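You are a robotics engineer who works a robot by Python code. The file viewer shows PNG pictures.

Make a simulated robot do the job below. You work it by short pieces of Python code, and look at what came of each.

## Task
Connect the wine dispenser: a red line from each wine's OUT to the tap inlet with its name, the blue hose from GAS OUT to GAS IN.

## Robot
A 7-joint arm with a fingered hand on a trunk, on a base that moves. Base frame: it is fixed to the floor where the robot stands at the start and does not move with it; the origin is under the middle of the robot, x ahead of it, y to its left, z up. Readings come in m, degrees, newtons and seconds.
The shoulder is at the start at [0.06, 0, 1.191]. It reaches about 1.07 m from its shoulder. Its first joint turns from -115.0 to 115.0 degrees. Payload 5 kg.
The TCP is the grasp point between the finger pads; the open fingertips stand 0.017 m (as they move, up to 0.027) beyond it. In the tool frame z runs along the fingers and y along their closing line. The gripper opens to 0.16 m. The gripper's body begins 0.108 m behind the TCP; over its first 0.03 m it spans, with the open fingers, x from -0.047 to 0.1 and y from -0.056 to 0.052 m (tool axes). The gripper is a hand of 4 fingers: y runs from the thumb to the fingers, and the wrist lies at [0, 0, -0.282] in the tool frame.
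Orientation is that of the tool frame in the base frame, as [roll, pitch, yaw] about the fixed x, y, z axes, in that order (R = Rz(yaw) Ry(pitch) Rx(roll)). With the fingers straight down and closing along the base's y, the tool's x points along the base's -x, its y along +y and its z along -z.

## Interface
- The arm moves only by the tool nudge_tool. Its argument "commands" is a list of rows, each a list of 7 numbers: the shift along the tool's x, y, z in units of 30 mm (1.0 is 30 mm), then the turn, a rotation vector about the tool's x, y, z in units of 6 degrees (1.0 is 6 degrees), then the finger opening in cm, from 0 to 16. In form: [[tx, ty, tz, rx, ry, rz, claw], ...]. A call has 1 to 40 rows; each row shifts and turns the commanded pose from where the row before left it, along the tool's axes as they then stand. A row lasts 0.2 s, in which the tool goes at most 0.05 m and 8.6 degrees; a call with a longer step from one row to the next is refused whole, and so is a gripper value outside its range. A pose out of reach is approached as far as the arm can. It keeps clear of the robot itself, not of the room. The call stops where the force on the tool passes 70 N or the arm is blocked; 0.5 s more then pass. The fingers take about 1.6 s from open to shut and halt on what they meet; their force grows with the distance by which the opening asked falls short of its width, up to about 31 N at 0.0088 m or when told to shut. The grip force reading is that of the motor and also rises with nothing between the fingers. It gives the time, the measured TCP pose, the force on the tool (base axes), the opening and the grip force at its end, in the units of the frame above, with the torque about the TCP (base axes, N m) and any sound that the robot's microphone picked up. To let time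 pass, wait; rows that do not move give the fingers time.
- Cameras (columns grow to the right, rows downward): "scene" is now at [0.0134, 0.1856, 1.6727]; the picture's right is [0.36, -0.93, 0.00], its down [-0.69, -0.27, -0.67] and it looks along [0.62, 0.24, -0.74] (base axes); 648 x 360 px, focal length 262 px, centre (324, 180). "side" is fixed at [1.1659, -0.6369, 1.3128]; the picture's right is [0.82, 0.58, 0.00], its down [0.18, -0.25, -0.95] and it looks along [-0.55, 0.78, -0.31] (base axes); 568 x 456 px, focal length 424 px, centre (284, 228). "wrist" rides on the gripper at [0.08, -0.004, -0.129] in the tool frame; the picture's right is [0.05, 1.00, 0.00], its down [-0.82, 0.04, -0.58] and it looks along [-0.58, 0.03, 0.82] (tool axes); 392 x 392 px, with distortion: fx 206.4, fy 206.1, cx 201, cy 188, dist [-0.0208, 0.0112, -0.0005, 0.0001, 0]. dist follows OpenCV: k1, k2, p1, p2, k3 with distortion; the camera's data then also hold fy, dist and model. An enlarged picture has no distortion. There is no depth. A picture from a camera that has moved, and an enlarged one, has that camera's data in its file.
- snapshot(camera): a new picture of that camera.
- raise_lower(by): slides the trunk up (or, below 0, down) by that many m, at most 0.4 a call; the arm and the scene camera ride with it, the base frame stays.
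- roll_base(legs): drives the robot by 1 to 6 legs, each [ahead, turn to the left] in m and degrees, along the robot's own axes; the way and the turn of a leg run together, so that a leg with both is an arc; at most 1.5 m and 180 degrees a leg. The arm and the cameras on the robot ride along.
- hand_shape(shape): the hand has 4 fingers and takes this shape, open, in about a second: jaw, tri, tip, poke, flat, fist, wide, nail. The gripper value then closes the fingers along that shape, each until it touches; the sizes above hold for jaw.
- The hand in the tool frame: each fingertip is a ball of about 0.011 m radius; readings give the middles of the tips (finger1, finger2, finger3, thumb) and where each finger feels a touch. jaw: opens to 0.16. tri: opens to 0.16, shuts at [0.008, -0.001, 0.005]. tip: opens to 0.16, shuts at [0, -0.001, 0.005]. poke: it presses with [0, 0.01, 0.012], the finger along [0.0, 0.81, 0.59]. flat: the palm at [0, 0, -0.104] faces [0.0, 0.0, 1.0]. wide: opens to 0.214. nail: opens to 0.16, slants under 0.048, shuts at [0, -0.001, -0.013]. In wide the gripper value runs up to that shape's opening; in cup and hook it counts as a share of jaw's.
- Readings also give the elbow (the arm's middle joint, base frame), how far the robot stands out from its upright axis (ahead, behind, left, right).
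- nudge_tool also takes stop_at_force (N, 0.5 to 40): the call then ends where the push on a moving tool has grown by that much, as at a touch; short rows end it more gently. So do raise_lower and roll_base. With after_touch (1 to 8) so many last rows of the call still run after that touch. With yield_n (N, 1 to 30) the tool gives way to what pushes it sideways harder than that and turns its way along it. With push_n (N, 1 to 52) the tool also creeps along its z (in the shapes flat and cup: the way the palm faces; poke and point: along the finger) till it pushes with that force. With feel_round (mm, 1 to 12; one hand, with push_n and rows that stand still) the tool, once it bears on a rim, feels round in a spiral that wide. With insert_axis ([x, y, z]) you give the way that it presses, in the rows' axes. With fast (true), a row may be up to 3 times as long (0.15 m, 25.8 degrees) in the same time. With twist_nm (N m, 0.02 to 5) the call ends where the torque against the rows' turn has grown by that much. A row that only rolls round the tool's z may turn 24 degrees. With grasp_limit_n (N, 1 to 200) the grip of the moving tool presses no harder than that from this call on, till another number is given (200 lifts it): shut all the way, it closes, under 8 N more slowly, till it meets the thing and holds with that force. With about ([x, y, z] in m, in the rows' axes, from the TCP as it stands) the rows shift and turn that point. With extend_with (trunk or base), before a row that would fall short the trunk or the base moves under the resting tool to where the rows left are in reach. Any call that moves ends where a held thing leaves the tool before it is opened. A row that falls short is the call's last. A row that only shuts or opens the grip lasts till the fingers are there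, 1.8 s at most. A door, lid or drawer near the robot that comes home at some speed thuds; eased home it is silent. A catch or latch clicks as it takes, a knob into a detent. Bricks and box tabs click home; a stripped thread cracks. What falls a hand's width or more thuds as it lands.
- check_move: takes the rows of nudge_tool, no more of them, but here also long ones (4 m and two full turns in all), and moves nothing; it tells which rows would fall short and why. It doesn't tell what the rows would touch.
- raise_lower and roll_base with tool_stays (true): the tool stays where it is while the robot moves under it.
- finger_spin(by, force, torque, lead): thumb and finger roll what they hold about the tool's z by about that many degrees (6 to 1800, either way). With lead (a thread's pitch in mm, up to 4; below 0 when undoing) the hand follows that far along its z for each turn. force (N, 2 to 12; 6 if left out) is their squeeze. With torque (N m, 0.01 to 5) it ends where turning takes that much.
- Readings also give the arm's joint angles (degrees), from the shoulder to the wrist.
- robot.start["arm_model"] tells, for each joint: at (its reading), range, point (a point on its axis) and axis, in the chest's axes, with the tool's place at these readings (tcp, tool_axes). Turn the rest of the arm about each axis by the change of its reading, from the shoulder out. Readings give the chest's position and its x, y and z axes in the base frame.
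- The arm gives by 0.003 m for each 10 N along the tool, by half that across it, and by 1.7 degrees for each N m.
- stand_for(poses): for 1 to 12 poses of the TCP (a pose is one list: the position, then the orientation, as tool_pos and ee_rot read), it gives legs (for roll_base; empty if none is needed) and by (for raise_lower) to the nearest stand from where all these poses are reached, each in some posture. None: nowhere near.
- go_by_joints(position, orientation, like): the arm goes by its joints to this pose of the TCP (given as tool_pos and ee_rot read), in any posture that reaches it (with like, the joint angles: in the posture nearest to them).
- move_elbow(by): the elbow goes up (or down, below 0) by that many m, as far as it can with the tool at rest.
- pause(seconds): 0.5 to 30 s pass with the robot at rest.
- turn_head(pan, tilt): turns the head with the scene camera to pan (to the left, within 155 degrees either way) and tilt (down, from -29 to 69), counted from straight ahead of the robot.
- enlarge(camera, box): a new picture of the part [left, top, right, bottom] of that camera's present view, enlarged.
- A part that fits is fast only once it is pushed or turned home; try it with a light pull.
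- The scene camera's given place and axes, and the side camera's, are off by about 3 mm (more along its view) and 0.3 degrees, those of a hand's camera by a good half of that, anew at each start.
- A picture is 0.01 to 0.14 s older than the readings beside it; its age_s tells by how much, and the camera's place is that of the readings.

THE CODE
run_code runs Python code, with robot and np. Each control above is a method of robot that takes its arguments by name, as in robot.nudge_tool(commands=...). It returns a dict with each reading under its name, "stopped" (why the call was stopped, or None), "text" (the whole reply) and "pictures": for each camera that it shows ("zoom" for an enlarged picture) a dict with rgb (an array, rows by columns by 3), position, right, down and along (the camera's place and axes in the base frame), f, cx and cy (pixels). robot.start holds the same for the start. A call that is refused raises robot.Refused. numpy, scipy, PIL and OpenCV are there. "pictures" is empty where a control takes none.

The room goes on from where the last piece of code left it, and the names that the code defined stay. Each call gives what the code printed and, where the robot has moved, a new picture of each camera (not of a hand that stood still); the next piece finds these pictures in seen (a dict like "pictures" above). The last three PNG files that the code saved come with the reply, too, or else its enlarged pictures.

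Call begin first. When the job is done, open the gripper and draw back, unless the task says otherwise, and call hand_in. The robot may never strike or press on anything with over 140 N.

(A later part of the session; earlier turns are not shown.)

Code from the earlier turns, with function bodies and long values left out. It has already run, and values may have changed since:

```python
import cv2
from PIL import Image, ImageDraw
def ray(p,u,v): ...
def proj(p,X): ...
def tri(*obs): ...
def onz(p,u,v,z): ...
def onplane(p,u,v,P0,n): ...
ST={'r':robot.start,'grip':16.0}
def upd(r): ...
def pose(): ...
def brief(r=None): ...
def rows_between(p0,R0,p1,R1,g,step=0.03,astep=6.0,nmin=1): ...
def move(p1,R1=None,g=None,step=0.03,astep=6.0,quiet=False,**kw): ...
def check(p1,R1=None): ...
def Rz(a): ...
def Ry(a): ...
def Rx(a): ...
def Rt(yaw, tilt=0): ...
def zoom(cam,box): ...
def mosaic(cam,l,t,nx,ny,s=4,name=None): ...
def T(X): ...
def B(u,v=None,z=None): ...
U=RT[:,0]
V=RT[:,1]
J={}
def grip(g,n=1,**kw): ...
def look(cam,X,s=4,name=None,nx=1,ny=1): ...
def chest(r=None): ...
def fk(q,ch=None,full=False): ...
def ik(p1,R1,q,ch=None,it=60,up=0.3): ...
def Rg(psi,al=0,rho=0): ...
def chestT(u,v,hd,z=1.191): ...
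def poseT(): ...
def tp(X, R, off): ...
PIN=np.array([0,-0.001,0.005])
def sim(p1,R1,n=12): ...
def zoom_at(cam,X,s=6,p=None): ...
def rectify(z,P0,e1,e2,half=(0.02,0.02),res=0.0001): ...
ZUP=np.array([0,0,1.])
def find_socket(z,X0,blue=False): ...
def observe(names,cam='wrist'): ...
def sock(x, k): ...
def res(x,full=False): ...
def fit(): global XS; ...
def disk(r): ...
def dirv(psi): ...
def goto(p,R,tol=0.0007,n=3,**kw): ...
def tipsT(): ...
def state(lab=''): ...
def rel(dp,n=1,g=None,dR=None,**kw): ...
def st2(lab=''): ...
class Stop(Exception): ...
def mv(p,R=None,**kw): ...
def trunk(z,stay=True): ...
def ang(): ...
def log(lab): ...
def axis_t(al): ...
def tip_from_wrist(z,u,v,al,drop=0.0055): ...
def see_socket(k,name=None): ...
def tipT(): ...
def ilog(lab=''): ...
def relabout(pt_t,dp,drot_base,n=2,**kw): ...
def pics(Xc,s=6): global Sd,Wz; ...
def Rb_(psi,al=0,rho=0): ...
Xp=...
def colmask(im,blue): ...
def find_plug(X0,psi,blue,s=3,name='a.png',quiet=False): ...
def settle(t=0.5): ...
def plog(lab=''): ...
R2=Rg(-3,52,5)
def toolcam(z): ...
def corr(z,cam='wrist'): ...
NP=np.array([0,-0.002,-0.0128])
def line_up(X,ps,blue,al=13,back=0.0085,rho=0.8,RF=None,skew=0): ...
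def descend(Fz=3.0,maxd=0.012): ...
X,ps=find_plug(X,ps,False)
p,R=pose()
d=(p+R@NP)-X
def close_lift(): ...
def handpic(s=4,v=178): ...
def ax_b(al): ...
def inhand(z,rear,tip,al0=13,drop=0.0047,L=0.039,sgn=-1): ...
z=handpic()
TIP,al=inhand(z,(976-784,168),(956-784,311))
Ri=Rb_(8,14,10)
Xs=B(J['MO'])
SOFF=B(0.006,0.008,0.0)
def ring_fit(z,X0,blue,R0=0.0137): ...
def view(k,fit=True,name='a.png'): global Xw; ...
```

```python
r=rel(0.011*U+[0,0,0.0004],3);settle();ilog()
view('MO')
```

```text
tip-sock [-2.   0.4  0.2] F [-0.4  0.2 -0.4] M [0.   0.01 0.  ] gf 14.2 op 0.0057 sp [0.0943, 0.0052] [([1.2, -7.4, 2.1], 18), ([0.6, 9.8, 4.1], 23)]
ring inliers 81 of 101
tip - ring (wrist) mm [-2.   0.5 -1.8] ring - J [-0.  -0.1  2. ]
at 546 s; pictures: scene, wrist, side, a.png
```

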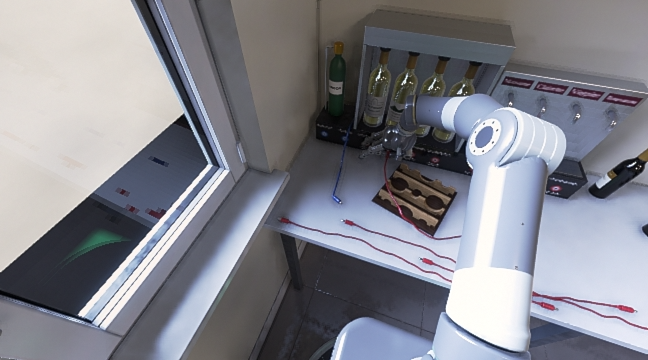

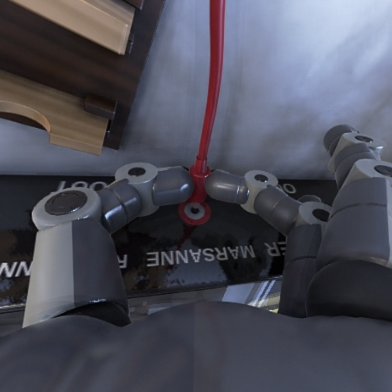

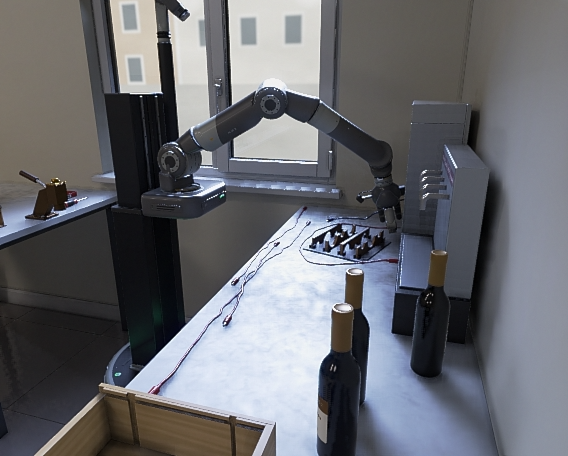

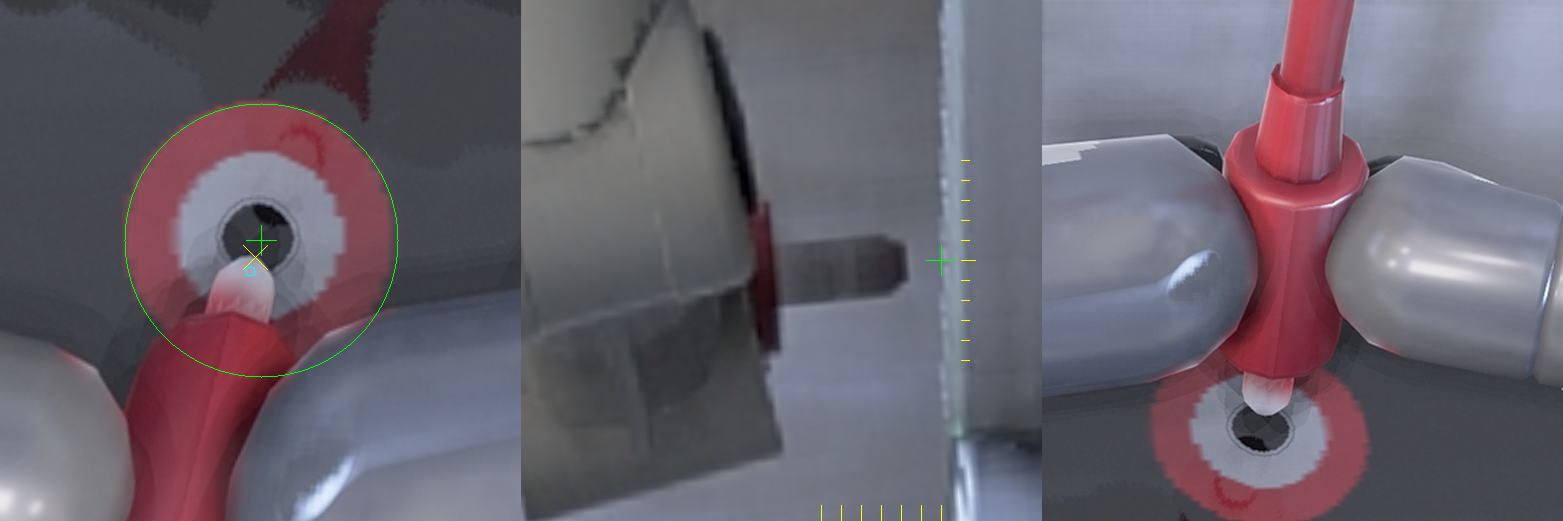

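```python
def feed(gap,dz=0,dv=0,Fmax=10,depth=0.0075,psi=2):
    t0=tipT()[0]
    r=rel((gap-0.0005)*U+[0,0,dz]+dv*V,1)
    for i in range(9):
        r=rel(0.0015*dirv(psi),1);d=tipT()[0]-t0-gap
        print(i,'depth',round(d*1000,1),'F',np.round(T(r['ft_force']),1),'M',np.round(T(r['wrist_torque']),2),'gf',r['gripper_force'],r['opening'],ang(),'spare' if (r.get('touch') or [None]*4)[0] or (r.get('touch') or [None]*4)[2] else '')
        F=-T(r['ft_force'])[0]
        if r['stopped'] or not(r.get('touch') and r['touch'][1]) or F>Fmax or d>depth:break
feed(0.0035,dz=0.0005)
view('MO')
```

```text
0 depth 0.9 F [ 0.4  0.8 -0.1] M [0.06 0.01 0.  ] gf 13.6 0.0057 [([1.1, -7.0, 1.4], 14), ([0.4, 8.7, 3.1], 20)] 
1 depth 2.4 F [-1.7 -0.4 -1.1] M [-0.03 -0.03  0.04] gf 14.6 0.0057 [([1.3, -7.7, 1.8], 16), ([-1.3, 9.2, 2.7], 18)] 
2 depth 2.5 F [-2.5 -1.9 -1. ] M [ 0.02 -0.06  0.13] gf 26.8 0.0056 [([0.4, -7.3, 5.4], 37), ([-2.7, 9.3, 8.6], 44)] spare
3 depth 4.2 F [-4.9 -3.   1. ] M [ 0.06 -0.13  0.29] gf 31.5 0.0044 [([-2.8, -8.3, 5.5], 37), ([-3.6, 9.7, 8.7], 44)] spare
4 depth 4.4 F [-7.1 -1.9 -0.7] M [ 0.02 -0.06  0.3 ] gf 30.5 0.0041 [([-3.1, -6.9, 5.4], 42), ([-4.7, 9.3, 9.1], 48)] spare
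5 depth 4.5 F [-10.3  -3.   -0.3] M [ 0.02 -0.15  0.44] gf 30.7 0.0041 [([-3.0, -7.3, 6.0], 43), ([-4.1, 7.7, 9.1], 52)] spare
ring inliers 72 of 79
tip - ring (wrist) mm [ 6.   0.2 -0.9] ring - J [0.  0.9 2. ]
at 550 s; pictures: scene, wrist, side, a.png
```

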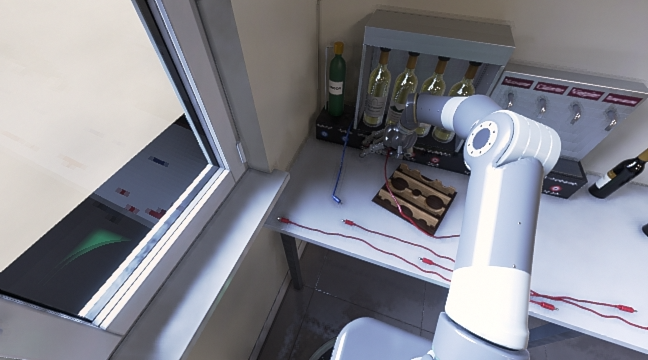

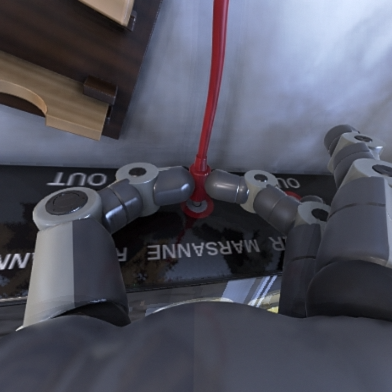

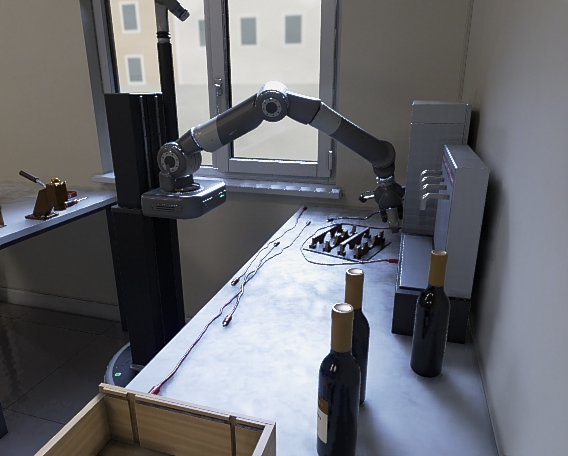

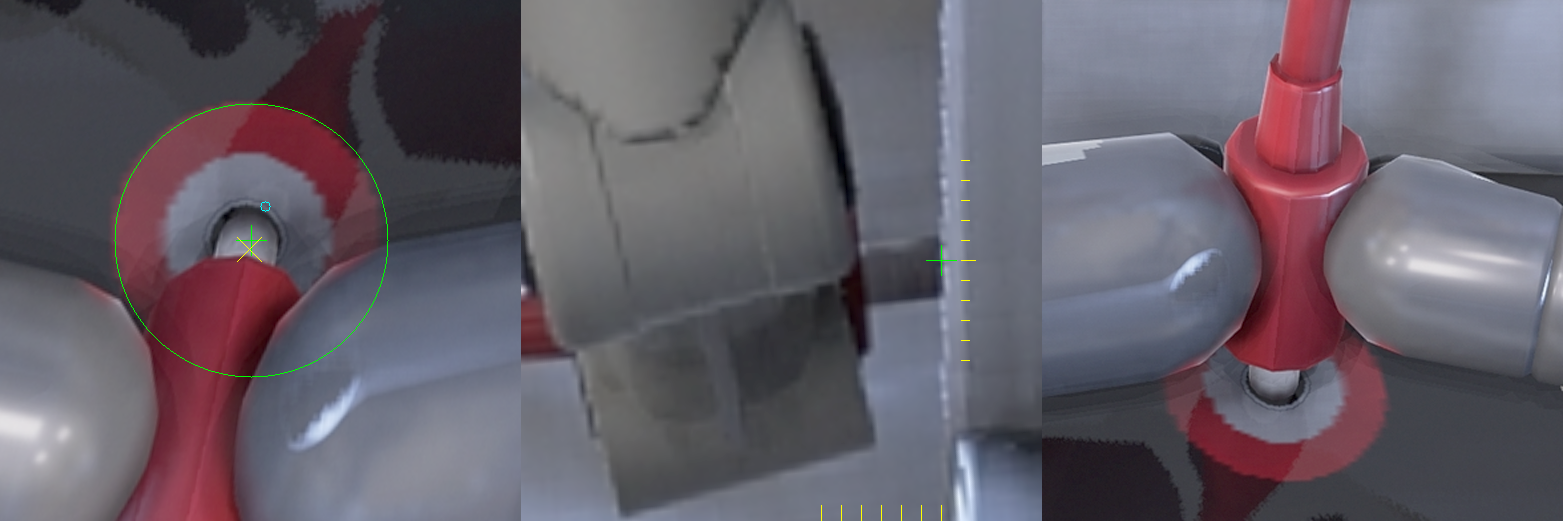

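```python
def release_up():
    r=rel(-0.002*U,1);r=grip(2.3);r=settle();print('open F',r['mean force'],r.get('touch'))
    r=rel(np.array([0,0,0.03])-0.004*U,4)
    r=rel(np.array([0,0,0.035])-0.035*U,3)
def stage2_pre(k,rho=12,al=33,psi=1.5,RF=None,shape=True):
    global R2,Xp
    RF=RF or Rb_;R2=RF(psi,al,rho)
    if shape:
        mv(tp(Xs-0.07*U+[0,0,0.075],R2,PIN),R2,step=0.02,astep=5)
        r=upd(robot.hand_shape(shape='tip'));r=grip(2.4)
    mv(tp(Xs-0.043*U+[0,0,0.022],R2,PIN),R2,step=0.015,g=2.4);settle()
    z=corr(zoom_at('wrist',Xs-0.015*U,4));Xr,im=ring_fit(z,Xs,k[0]=='G')
    dv=(Xr-Xs)@V if Xr is not None else 0;print('ring-J',None if Xr is None else np.round(T(Xr-Xs)*1000,1))
    if abs(dv)>0.003:dv=0
    Xp=Xs+dv*V
    mv(tp(Xp-0.043*U+[0,0,-0.0008],R2,PIN),R2,step=0.006,stop_at_force=5);settle();plog('pre')
    view2(k)
def view2(k,name='a.png'):
    Xc=B(J[k])+SOFF;s=zoom_at('side',Xc-0.02*U,6)
    b,_=rectify(s,Xc-0.03*U,U,-ZUP,(0.04,0.03),0.000125);b=b.copy()
    cv2.drawMarker(b,(560,240),(0,255,0),cv2.MARKER_CROSS,30,1);cv2.line(b,(0,240),(40,240),(0,255,0),1)
    p,R=pose();hp=cv2.resize(zoom_at('wrist',(p+R@PIN+Xs)/2,3.5)['rgb'],(481,481),interpolation=cv2.INTER_CUBIC)
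    Image.fromarray(np.clip((np.hstack([b,hp])/255.)**0.7*255,0,255).astype('u1')).save(name)
release_up();view2('MO','b.png')
stage2_pre('MO')
```

```text
open F [-0.36, 0.06, -0.12] None
ring inliers 68 of 77
ring-J [-0.   0.1  2.7]
pre pinch-sock [-43.2   0.6  -1. ] F [-0.4 -0.6  0. ] M [ 0.03 -0.02 -0.01] gf 0.1 op 0.0253 ('no touch', None) []
at 564 s; pictures: scene, wrist, side, b.png, a.png
```

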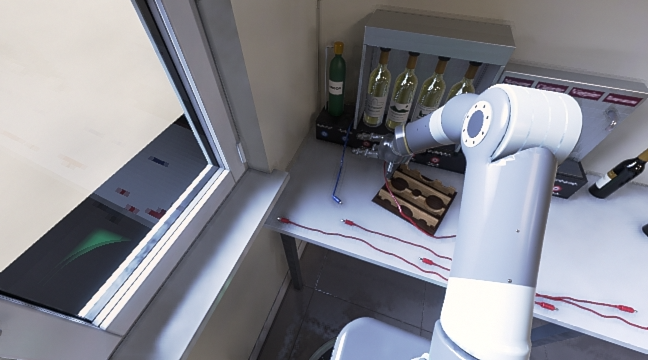

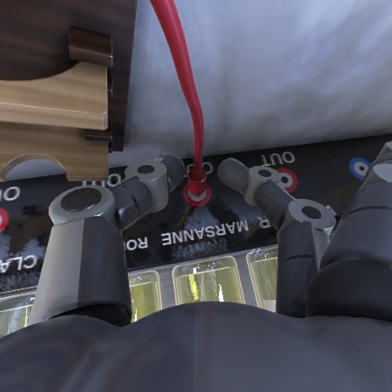

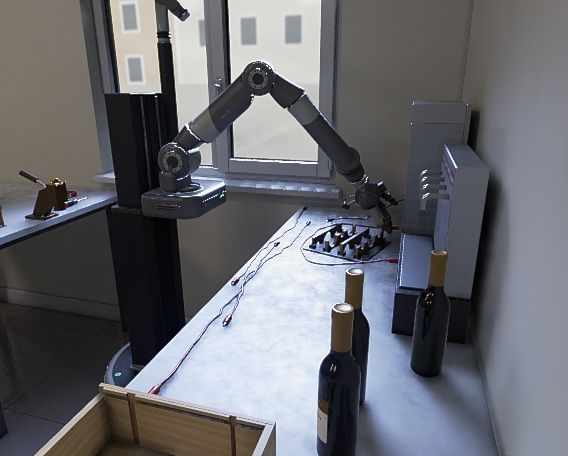

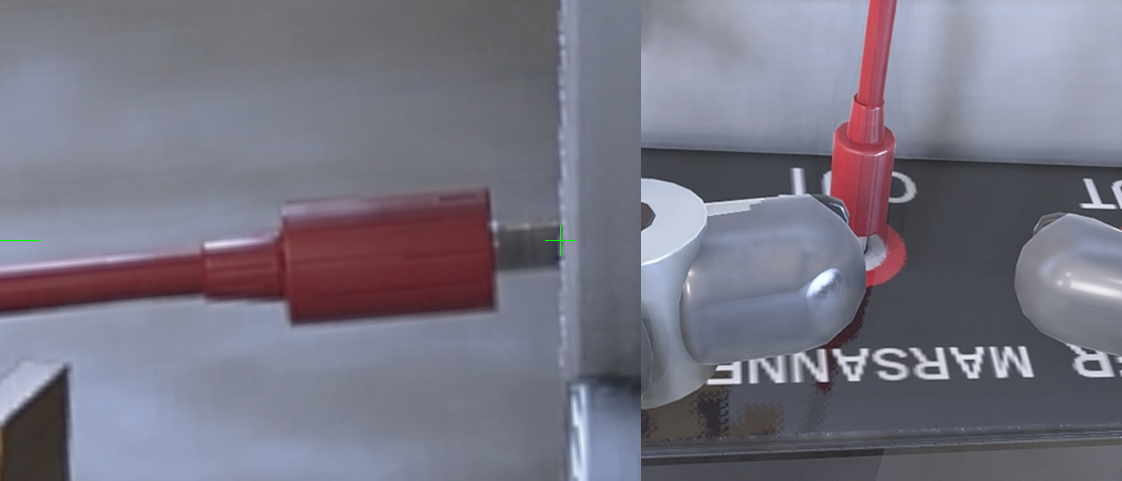

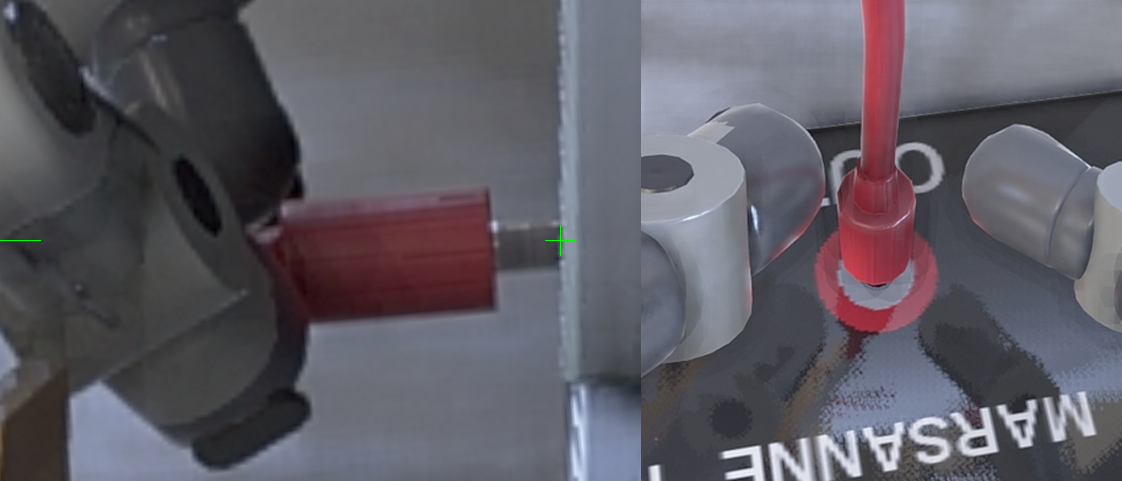

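```python
def push_home(k,pre=(0.002,0,-0.0015),lift=0.0022,lim=10,Fmax=30):
    r=rel(B(pre),1)
    r=grip(0,grasp_limit_n=lim)
    for i in range(3):
        if r['gripper_force']>2.5:break
        r=grip(0,2)
    plog('shut')
    r=rel([0,0,lift],1);p,R=pose();u0=(p+R@PIN)@U;z0=(p+R@PIN)[2];Fp=0
    for i in range(12):
        p,R=pose();dz=np.clip(z0-(p+R@PIN)[2],-0.001,0.001)*0.5
        r=rel(0.002*U+[0,0,dz],1);plog(i);F=-T(r['ft_force'])[0]
        p,R=pose();adv=(p+R@PIN)@U-u0
        if F>Fmax or (adv>0.0095 and F>21) or adv>0.016 or r['stopped']:break
    view2(k)
push_home('MO')
```

```text
shut pinch-sock [-42.6  -0.3  -1.9] F [-0.6 -0.1  0. ] M [0.05 0.02 0.03] gf 4.6 op 0.0036 [([-3.8, -6.0, 1.7], 35), ([-3.5, 9.4, 3.3], 27)] []
0 pinch-sock [-42.7  -0.6   0.3] F [-2.7 -0.2 -0.5] M [0.03 0.01 0.  ] gf 7.8 op 0.0043 [([-2.3, -6.2, 0.7], 21), ([-3.4, 9.5, 2.7], 25)] []
1 pinch-sock [-39.    0.5   0.6] F [-4.7 -0.2  0. ] M [ 0.03  0.06 -0.04] gf 10.0 op 0.0043 [([-2.4, -6.9, 0.2], 19), ([-2.2, 8.9, 2.0], 18)] []
2 pinch-sock [-37.1   0.2  -0.3] F [-3.7  0.1 -0.2] M [ 0.    0.03 -0.01] gf 10.1 op 0.0044 [([-1.5, -7.3, -0.2], 12), ([-3.6, 9.1, 2.5], 26)] []
3 pinch-sock [-35.7  -1.2  -0.1] F [-8.1 -0.6  0.3] M [ 0.02  0.03 -0.01] gf 10.2 op 0.0042 [([-2.7, -6.3, 0.3], 23), ([-3.6, 8.9, 2.7], 27)] []
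4 pinch-sock [-35.5  -0.5   0.8] F [-8.5  0.1  0.1] M [ 0.01  0.02 -0.03] gf 9.7 op 0.0043 [([-2.9, -6.4, 0.4], 25), ([-3.1, 9.2, 3.2], 26)] []
5 pinch-sock [-34.5  -0.2   0.2] F [-12.5  -0.5   0.1] M [0.03 0.05 0.01] gf 10.0 op 0.0046 [([-3.0, -6.1, 1.8], 30), ([-2.3, 7.7, 2.1], 22)] []
6 pinch-sock [-32.2   0.7  -0.2] F [-9.5  0.4  0.2] M [ 0.01  0.03 -0.04] gf 10.3 op 0.0047 [([-3.0, -6.4, -0.3], 25), ([-3.0, 8.2, 1.3], 22)] []
7 pinch-sock [-30.7  -0.3  -0.4] F [-11.4  -0.3   0.1] M [-0.    0.02  0.01] gf 9.8 op 0.0047 [([-3.1, -6.2, 0.0], 27), ([-3.5, 8.1, 3.3], 31)] []
8 pinch-sock [-30.4  -0.3  -0.3] F [-17.5   0.4  -0.7] M [0.01 0.11 0.08] gf 10.4 op 0.0051 [([-2.7, -6.8, 0.4], 22), ([-4.3, 7.1, 2.0], 34)] []
9 pinch-sock [-30.4  -0.2  -0.2] F [-18.8  -0.6  -1.8] M [0.02 0.03 0.04] gf 9.9 op 0.0052 [([-2.7, -5.8, 0.5], 25), ([-3.2, 6.5, 3.1], 34)] []
10 pinch-sock [-30.2  -0.2  -0.2] F [-23.5  -1.6  -2.1] M [-0.01  0.03  0.12] gf 9.8 op 0.0051 [([-2.3, -5.9, 0.9], 23), ([-4.9, 7.3, 2.6], 37)] []
at 572 s; pictures: scene, wrist, side, a.png
```

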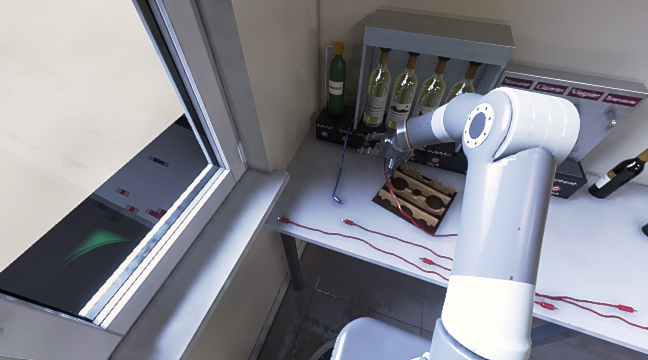

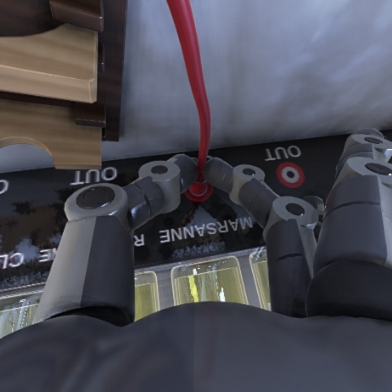

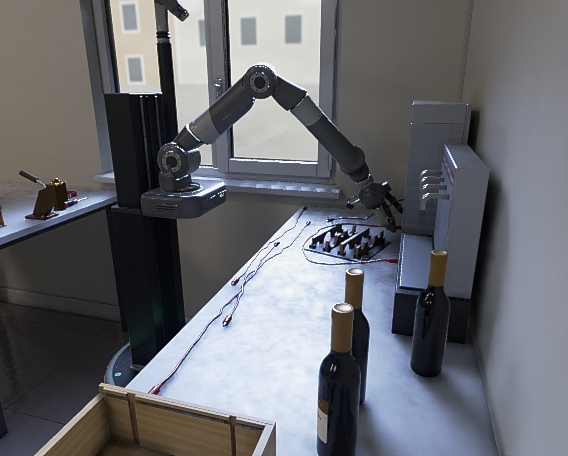

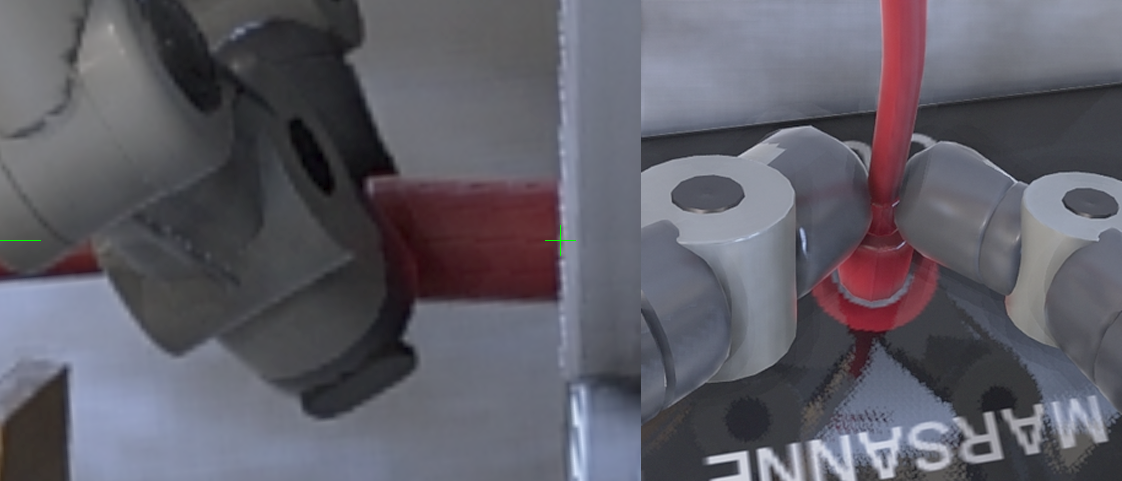

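```python
def finish(k):
    r=rel(-0.007*U,2);r=grip(2.4,grasp_limit_n=200);r=settle()
    r=rel(np.array([0,0,0.025])-0.004*U,3);view2(k,'b.png')
    r=rel(np.array([0,0,0.05])-0.04*U,3)
finish('MO')
R3=Rb_(0,25,0)
mv(tp(B(0.80,0.67,0.94),R3,PIN),R3,step=0.02);settle();brief()
Wz=corr(look('wrist',B(0.84,0.68,0.87),2,'a.png'));Sd=look('side',B(0.82,0.68,0.87),6,'c.png')
```

```text
{'stopped': None, 'tool_pos': [0.5364, 0.8914, 0.944], 'ee_rot': [179.8, 25.1, -161.1], 'ft_force': [0.8, -0.5, 0.0], 'wrist_torque': [-0.04, -0.01, -0.01], 'opening': 0.025, 'gripper_force': 0.1, 'joint angles': [-30.8, 39.5, 3.2, 79.2, -35.6, 48.7, -56.0], 'elbow': [0.2021, 0.5646, 1.3549]}
at 580 s; pictures: scene, wrist, side, b.png, a.png, c.png
```

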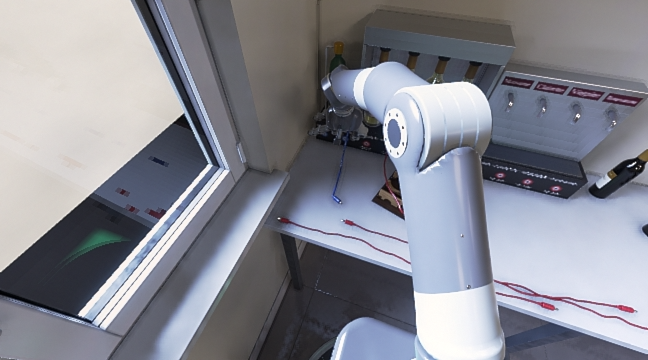

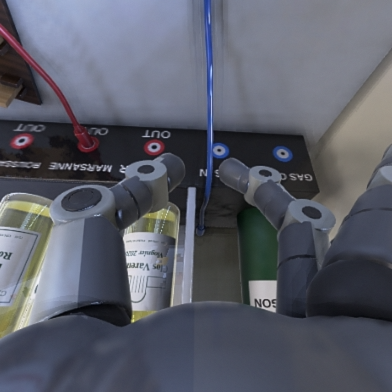

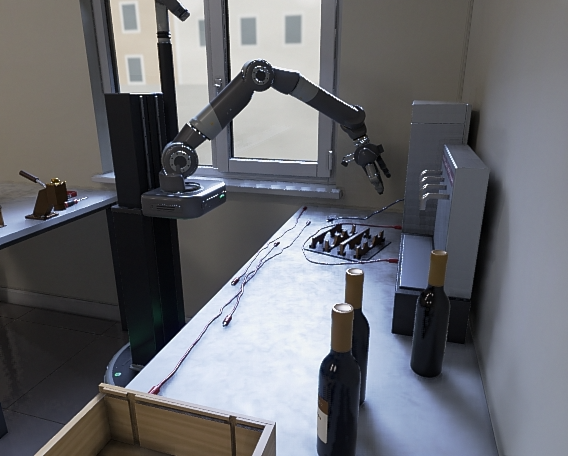

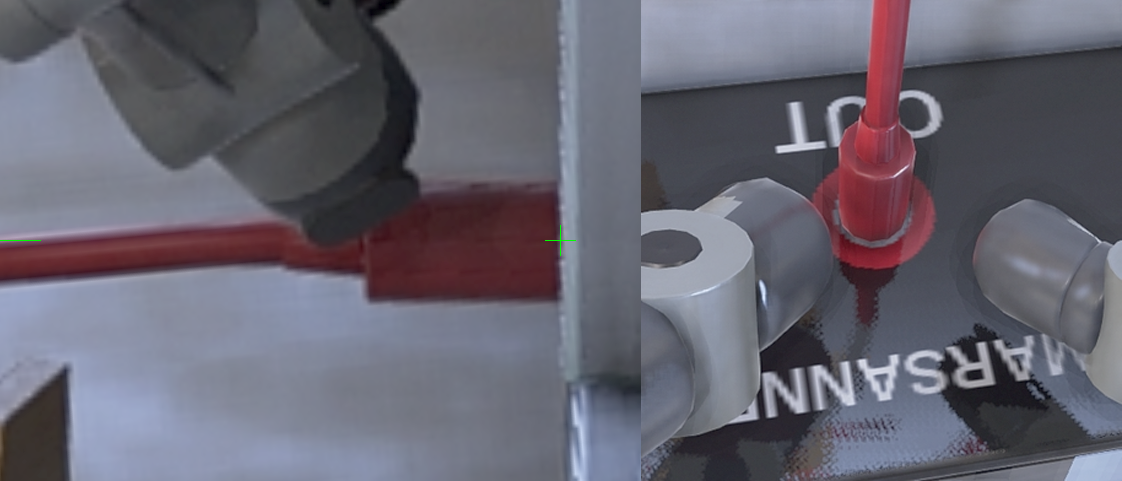

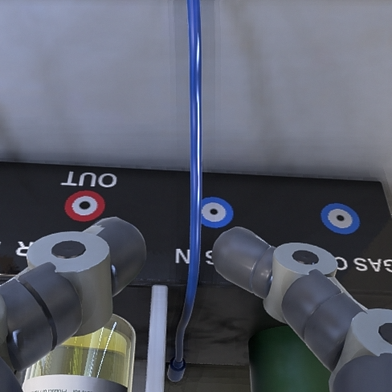

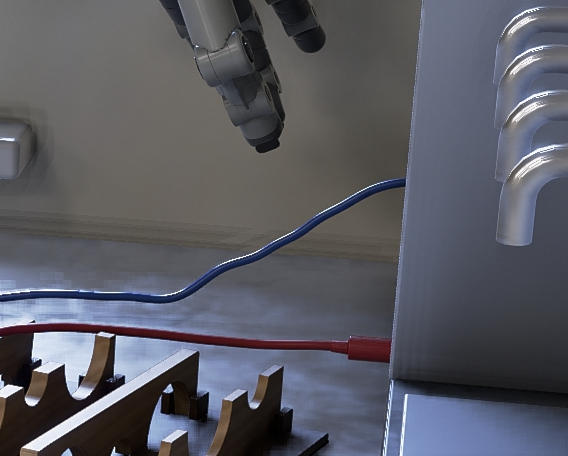

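```python
def side_pt(Sd,u,v,Vc):return onplane(Sd,u,v,B(0,Vc,0)+SOFF,V)-SOFF
for uv in [(400,183),(345,203),(320,218),(280,243),(175,297)]:print(T(side_pt(Sd,*uv,0.68)))
H=side_pt(Sd,340,206,0.68);u,v=proj(Wz,H);print(u,v)
row=Wz['rgb'][int(v)].astype(float);xs=np.nonzero((row[:,2]-row[:,0]>40)&(np.abs(np.arange(392)-195)<11))[0];print(xs)
Hv=T(onplane(Wz,195,v,H,U));print('hose',Hv)
H=side_pt(Sd,340,206,Hv[1]);print(T(H))
Wf=corr(robot.snapshot(camera='wrist')['pictures']['wrist'])
print('table edge/wall',T(onz(Wf,385,75,0.80)),T(onz(Wf,312,143,0.80)),T(onz(Wf,390,88,0.80)))
Ww=corr(zoom('wrist',[270,50,392,172]));Image.fromarray(np.clip((Ww['rgb']/255.)**0.7*255,0,255).astype('u1')).save('b.png')
mv(tp(H+[0,0,0.025],R3,PIN),R3,step=0.012,g=2.0)
mv(tp(H+[0,0,-0.001],R3,PIN),R3,step=0.008);settle()
Wz=corr(look('wrist',H,3,'a.png'));Sd=look('side',H,6,'c.png')
```

```text
[0.8846 0.68   0.9037]
[0.8512 0.68   0.8878]
[0.8362 0.68   0.8765]
[0.8118 0.68   0.8575]
[0.7457 0.68   0.8145]
191.57615615608992 222.43060168499142
[190 191 192 193 194 195 196 197 198 199 200 201 202 203 204 205]
hose [0.8482 0.6819 0.8854]
[0.8482 0.6819 0.8851]
table edge/wall [0.797  0.8734 0.8   ] [0.9111 0.8502 0.8   ] [0.8117 0.892  0.8   ]
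at 583 s; pictures: scene, wrist, side, b.png, a.png, c.png
```

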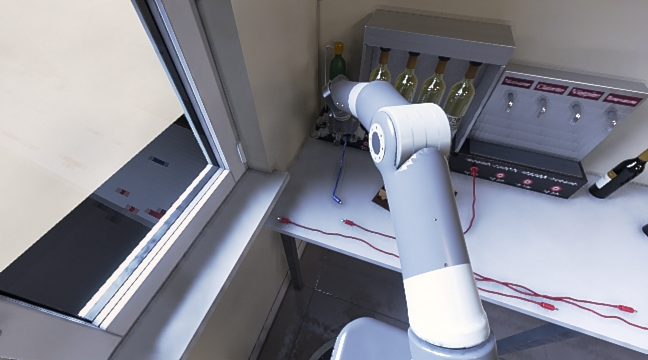

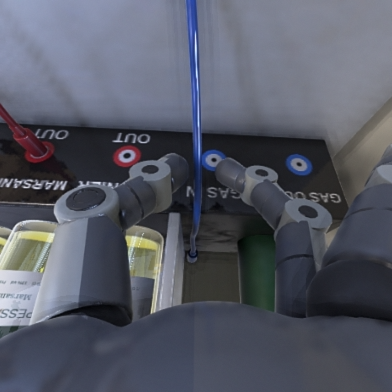

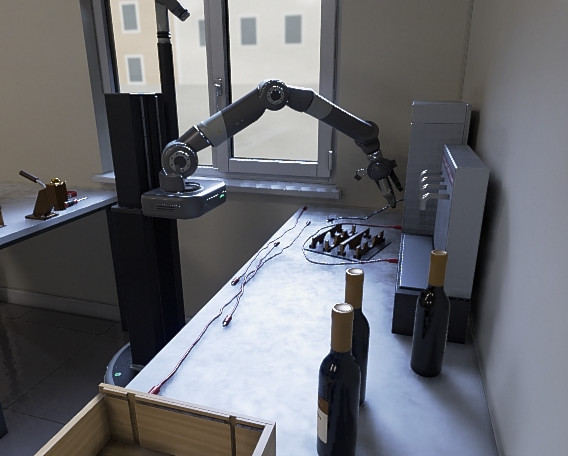

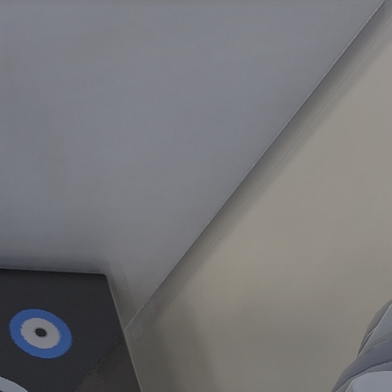

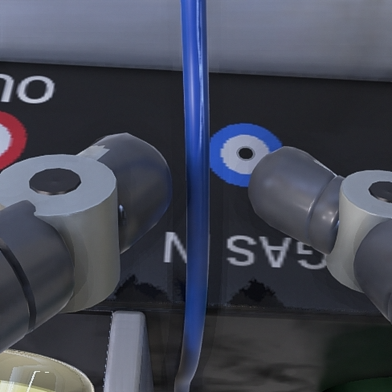

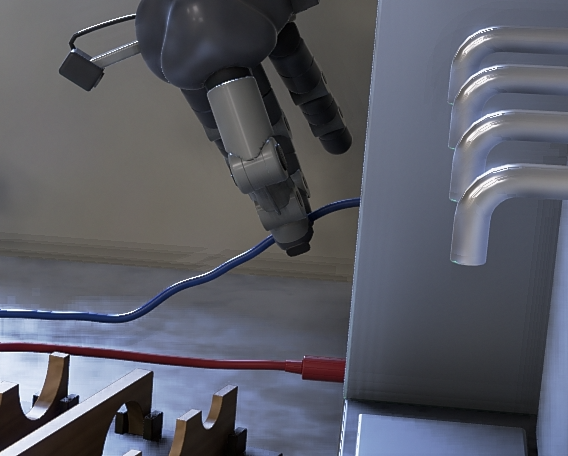

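```python
print('table edge',T(onz(Ww,383,2,0.80)),T(onz(Ww,130,325,0.80)),'plinth corner',T(onz(Ww,106,274,0.80)))
r=rel([0,0,-0.0015],1)
r=grip(0,grasp_limit_n=10);r=grip(0,2);log('shut')
r=rel(np.array([0,0,0.05])-0.02*U+0.012*V,6);log('lift')
r=rel(np.array([0,0,0.06])-0.02*U+0.005*V,6);log('lift2')
Wz=look('wrist',B(0.92,0.68,0.92),1.6,'a.png');Sd=look('side',B(0.82,0.68,0.92),4,'c.png')
```

```text
table edge [0.7724 0.8569 0.8   ] [0.9309 0.8582 0.8   ] plinth corner [0.8953 0.8281 0.8   ]
shut t 585.8 op 0.0 gf 10.0 F [-0.2, 0.7, 0.5] [80.  81.6] ('no touch', None)
lift t 587.5 op 0.0 gf 10.0 F [-1.0, -0.5, -0.3] [130.8 132.4] ('no touch', None)
lift2 t 589.3 op 0.0 gf 9.4 F [-0.7, -0.5, -0.4] [188.9 190.5] ('no touch', None)
at 590 s; pictures: scene, wrist, side, a.png, c.png
```

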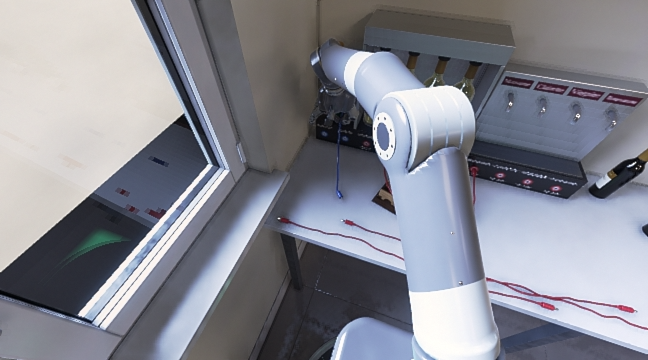

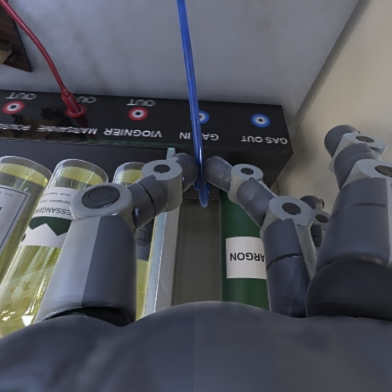

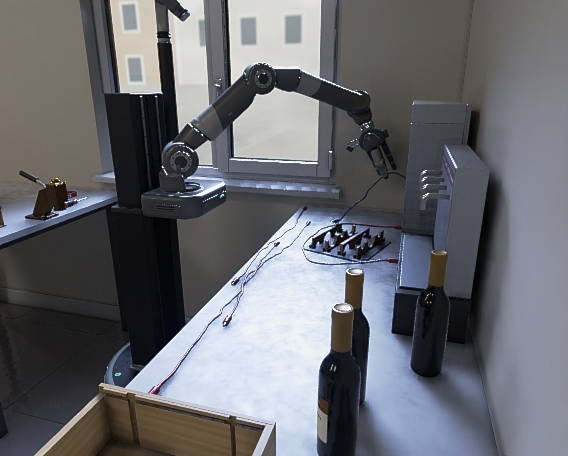

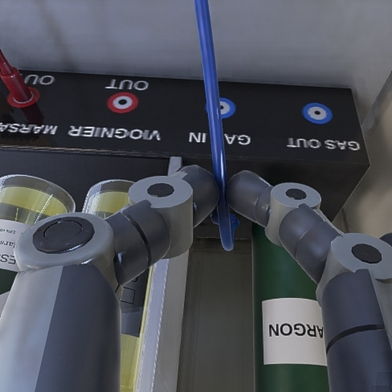

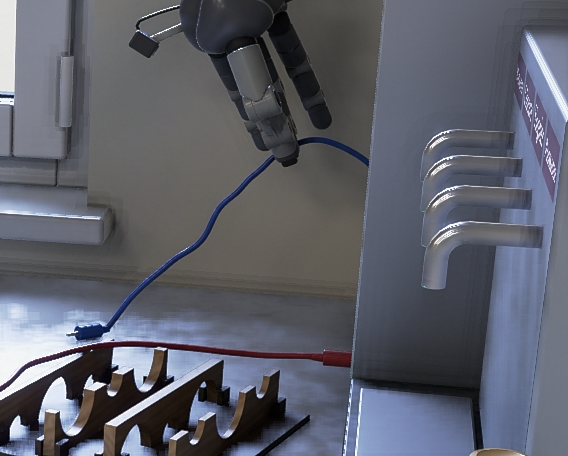

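```python
r=rel(np.array([0,0,0.025])-0.04*U,6)
r=rel(-0.05*U,6);settle()
Wz=look('wrist',B(0.88,0.68,0.92),1.6,'a.png');Sd=look('side',B(0.78,0.68,0.92),4,'c.png')
```

```text
at 594 s; pictures: scene, wrist, side, a.png, c.png
```

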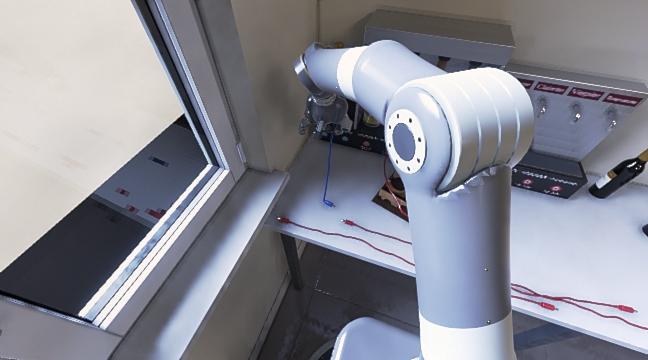

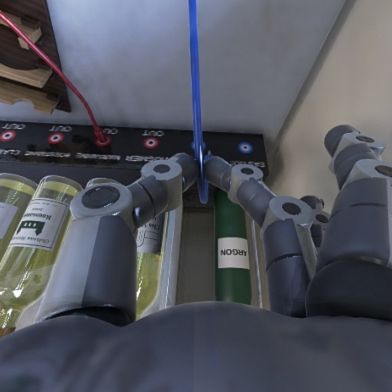

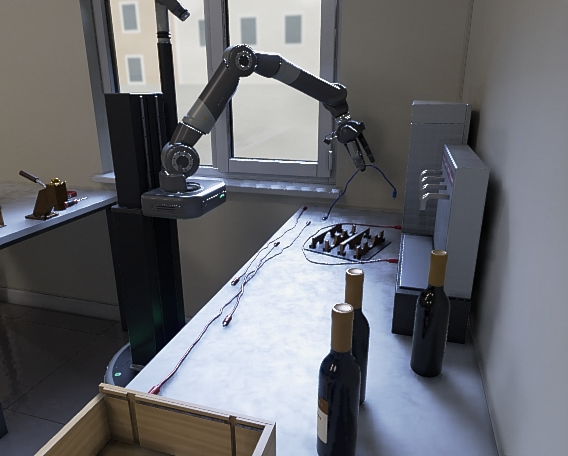

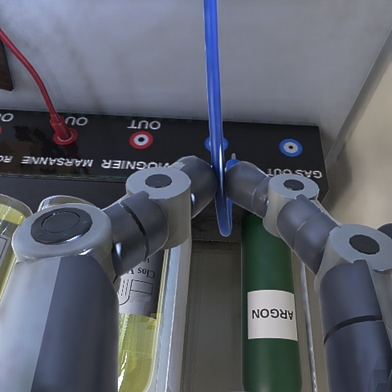

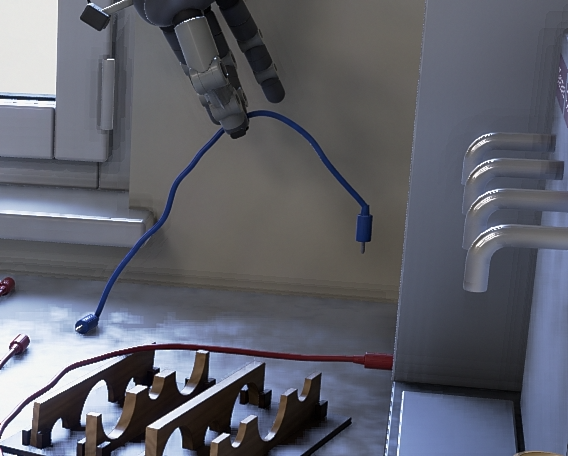

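```python
print(T(side_pt(Sd,363,254,0.70)),T(pose()[0]))
r=rel(np.array([0,0,-0.085])+0.008*U+0.005*V,10)
r=rel(np.array([0,0,-0.03])-0.035*U+0.015*V,6);settle()
print(T(pose()[0]))
Wz=look('wrist',B(0.78,0.70,0.82),1.3,'a.png');Sd=look('side',B(0.72,0.68,0.86),4,'c.png')
```

```text
[0.8504 0.7    0.8926] [0.7176 0.7017 1.0218]
[0.6915 0.7206 0.9071]
at 599 s; pictures: scene, wrist, side, a.png, c.png
```

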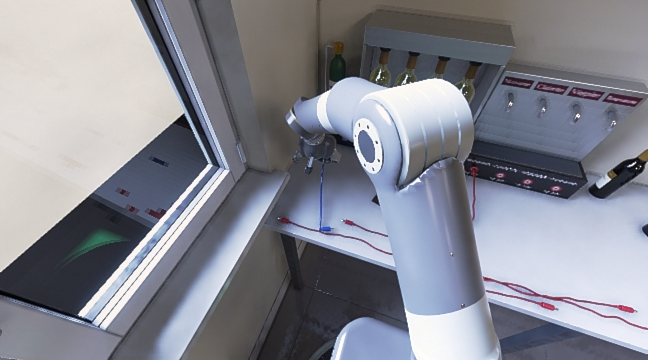

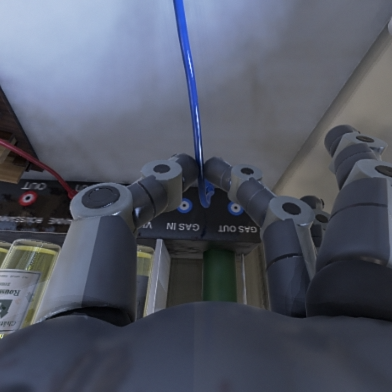

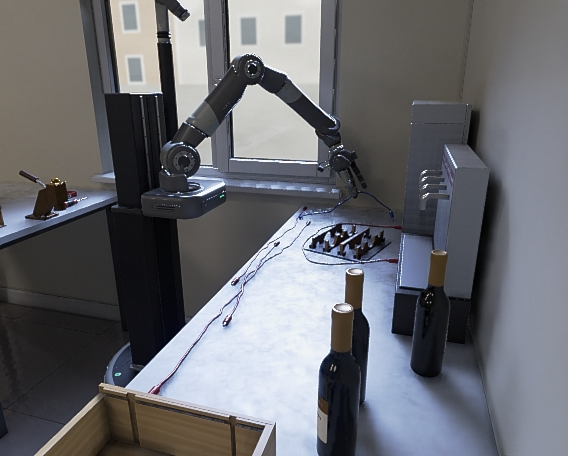

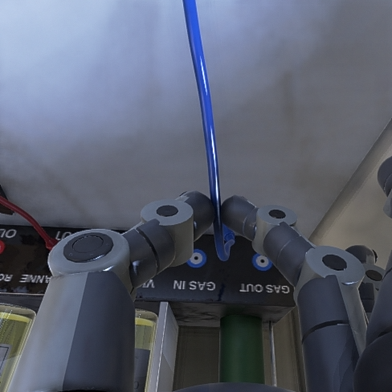

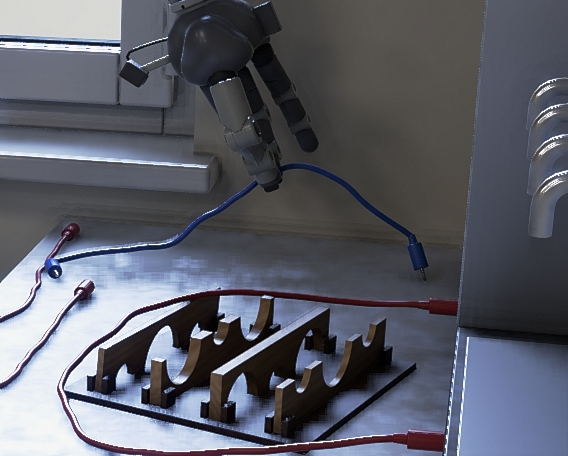

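```python
R3=Rb_(5,18,3)
mv(tp(B(0.695,0.665,0.885),R3,PIN),R3,step=0.008,astep=2)
mv(tp(B(0.69,0.63,0.855),R3,PIN),R3,step=0.008);settle()
Sd=look('side',B(0.70,0.66,0.84),4,'c.png');Wz=look('wrist',B(0.80,0.68,0.81),1.5,'a.png')
```

```text
at 604 s; pictures: scene, wrist, side, c.png, a.png
```

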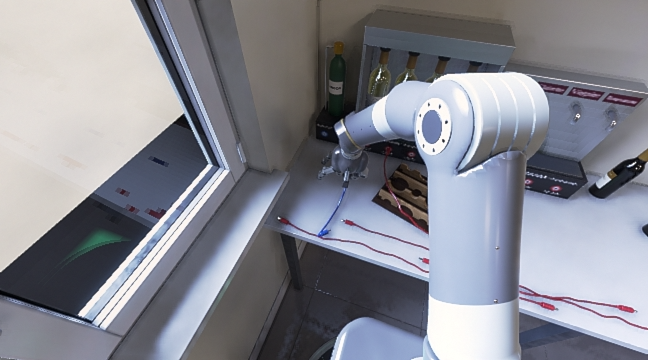

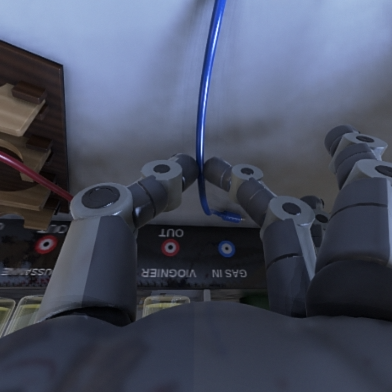

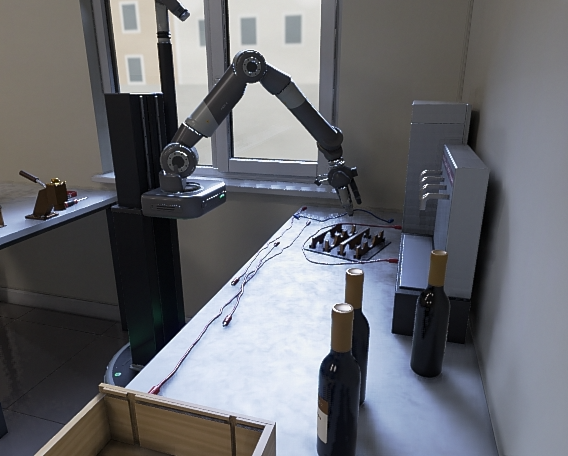

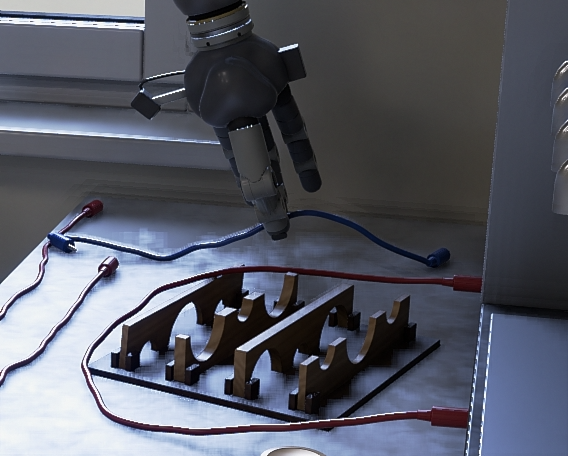

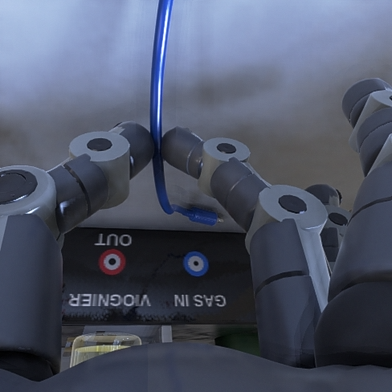

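```python
R3=Rb_(5,12,5)
mv(tp(B(0.70,0.615,0.828),R3,PIN),R3,step=0.006);r=grip(3.0);settle()
r=rel([0,0,0.05],4)
mv(B(0.62,0.36,1.08),Rb_(0,5));r=upd(robot.hand_shape(shape='nail'));r=grip(2.5,grasp_limit_n=200)
r=upd(robot.turn_head(pan=10,tilt=48))
M=mosaic('scene',200,120,2,2,4,'a.png')
```

```text
at 616 s; pictures: scene, wrist, side, a.png
```

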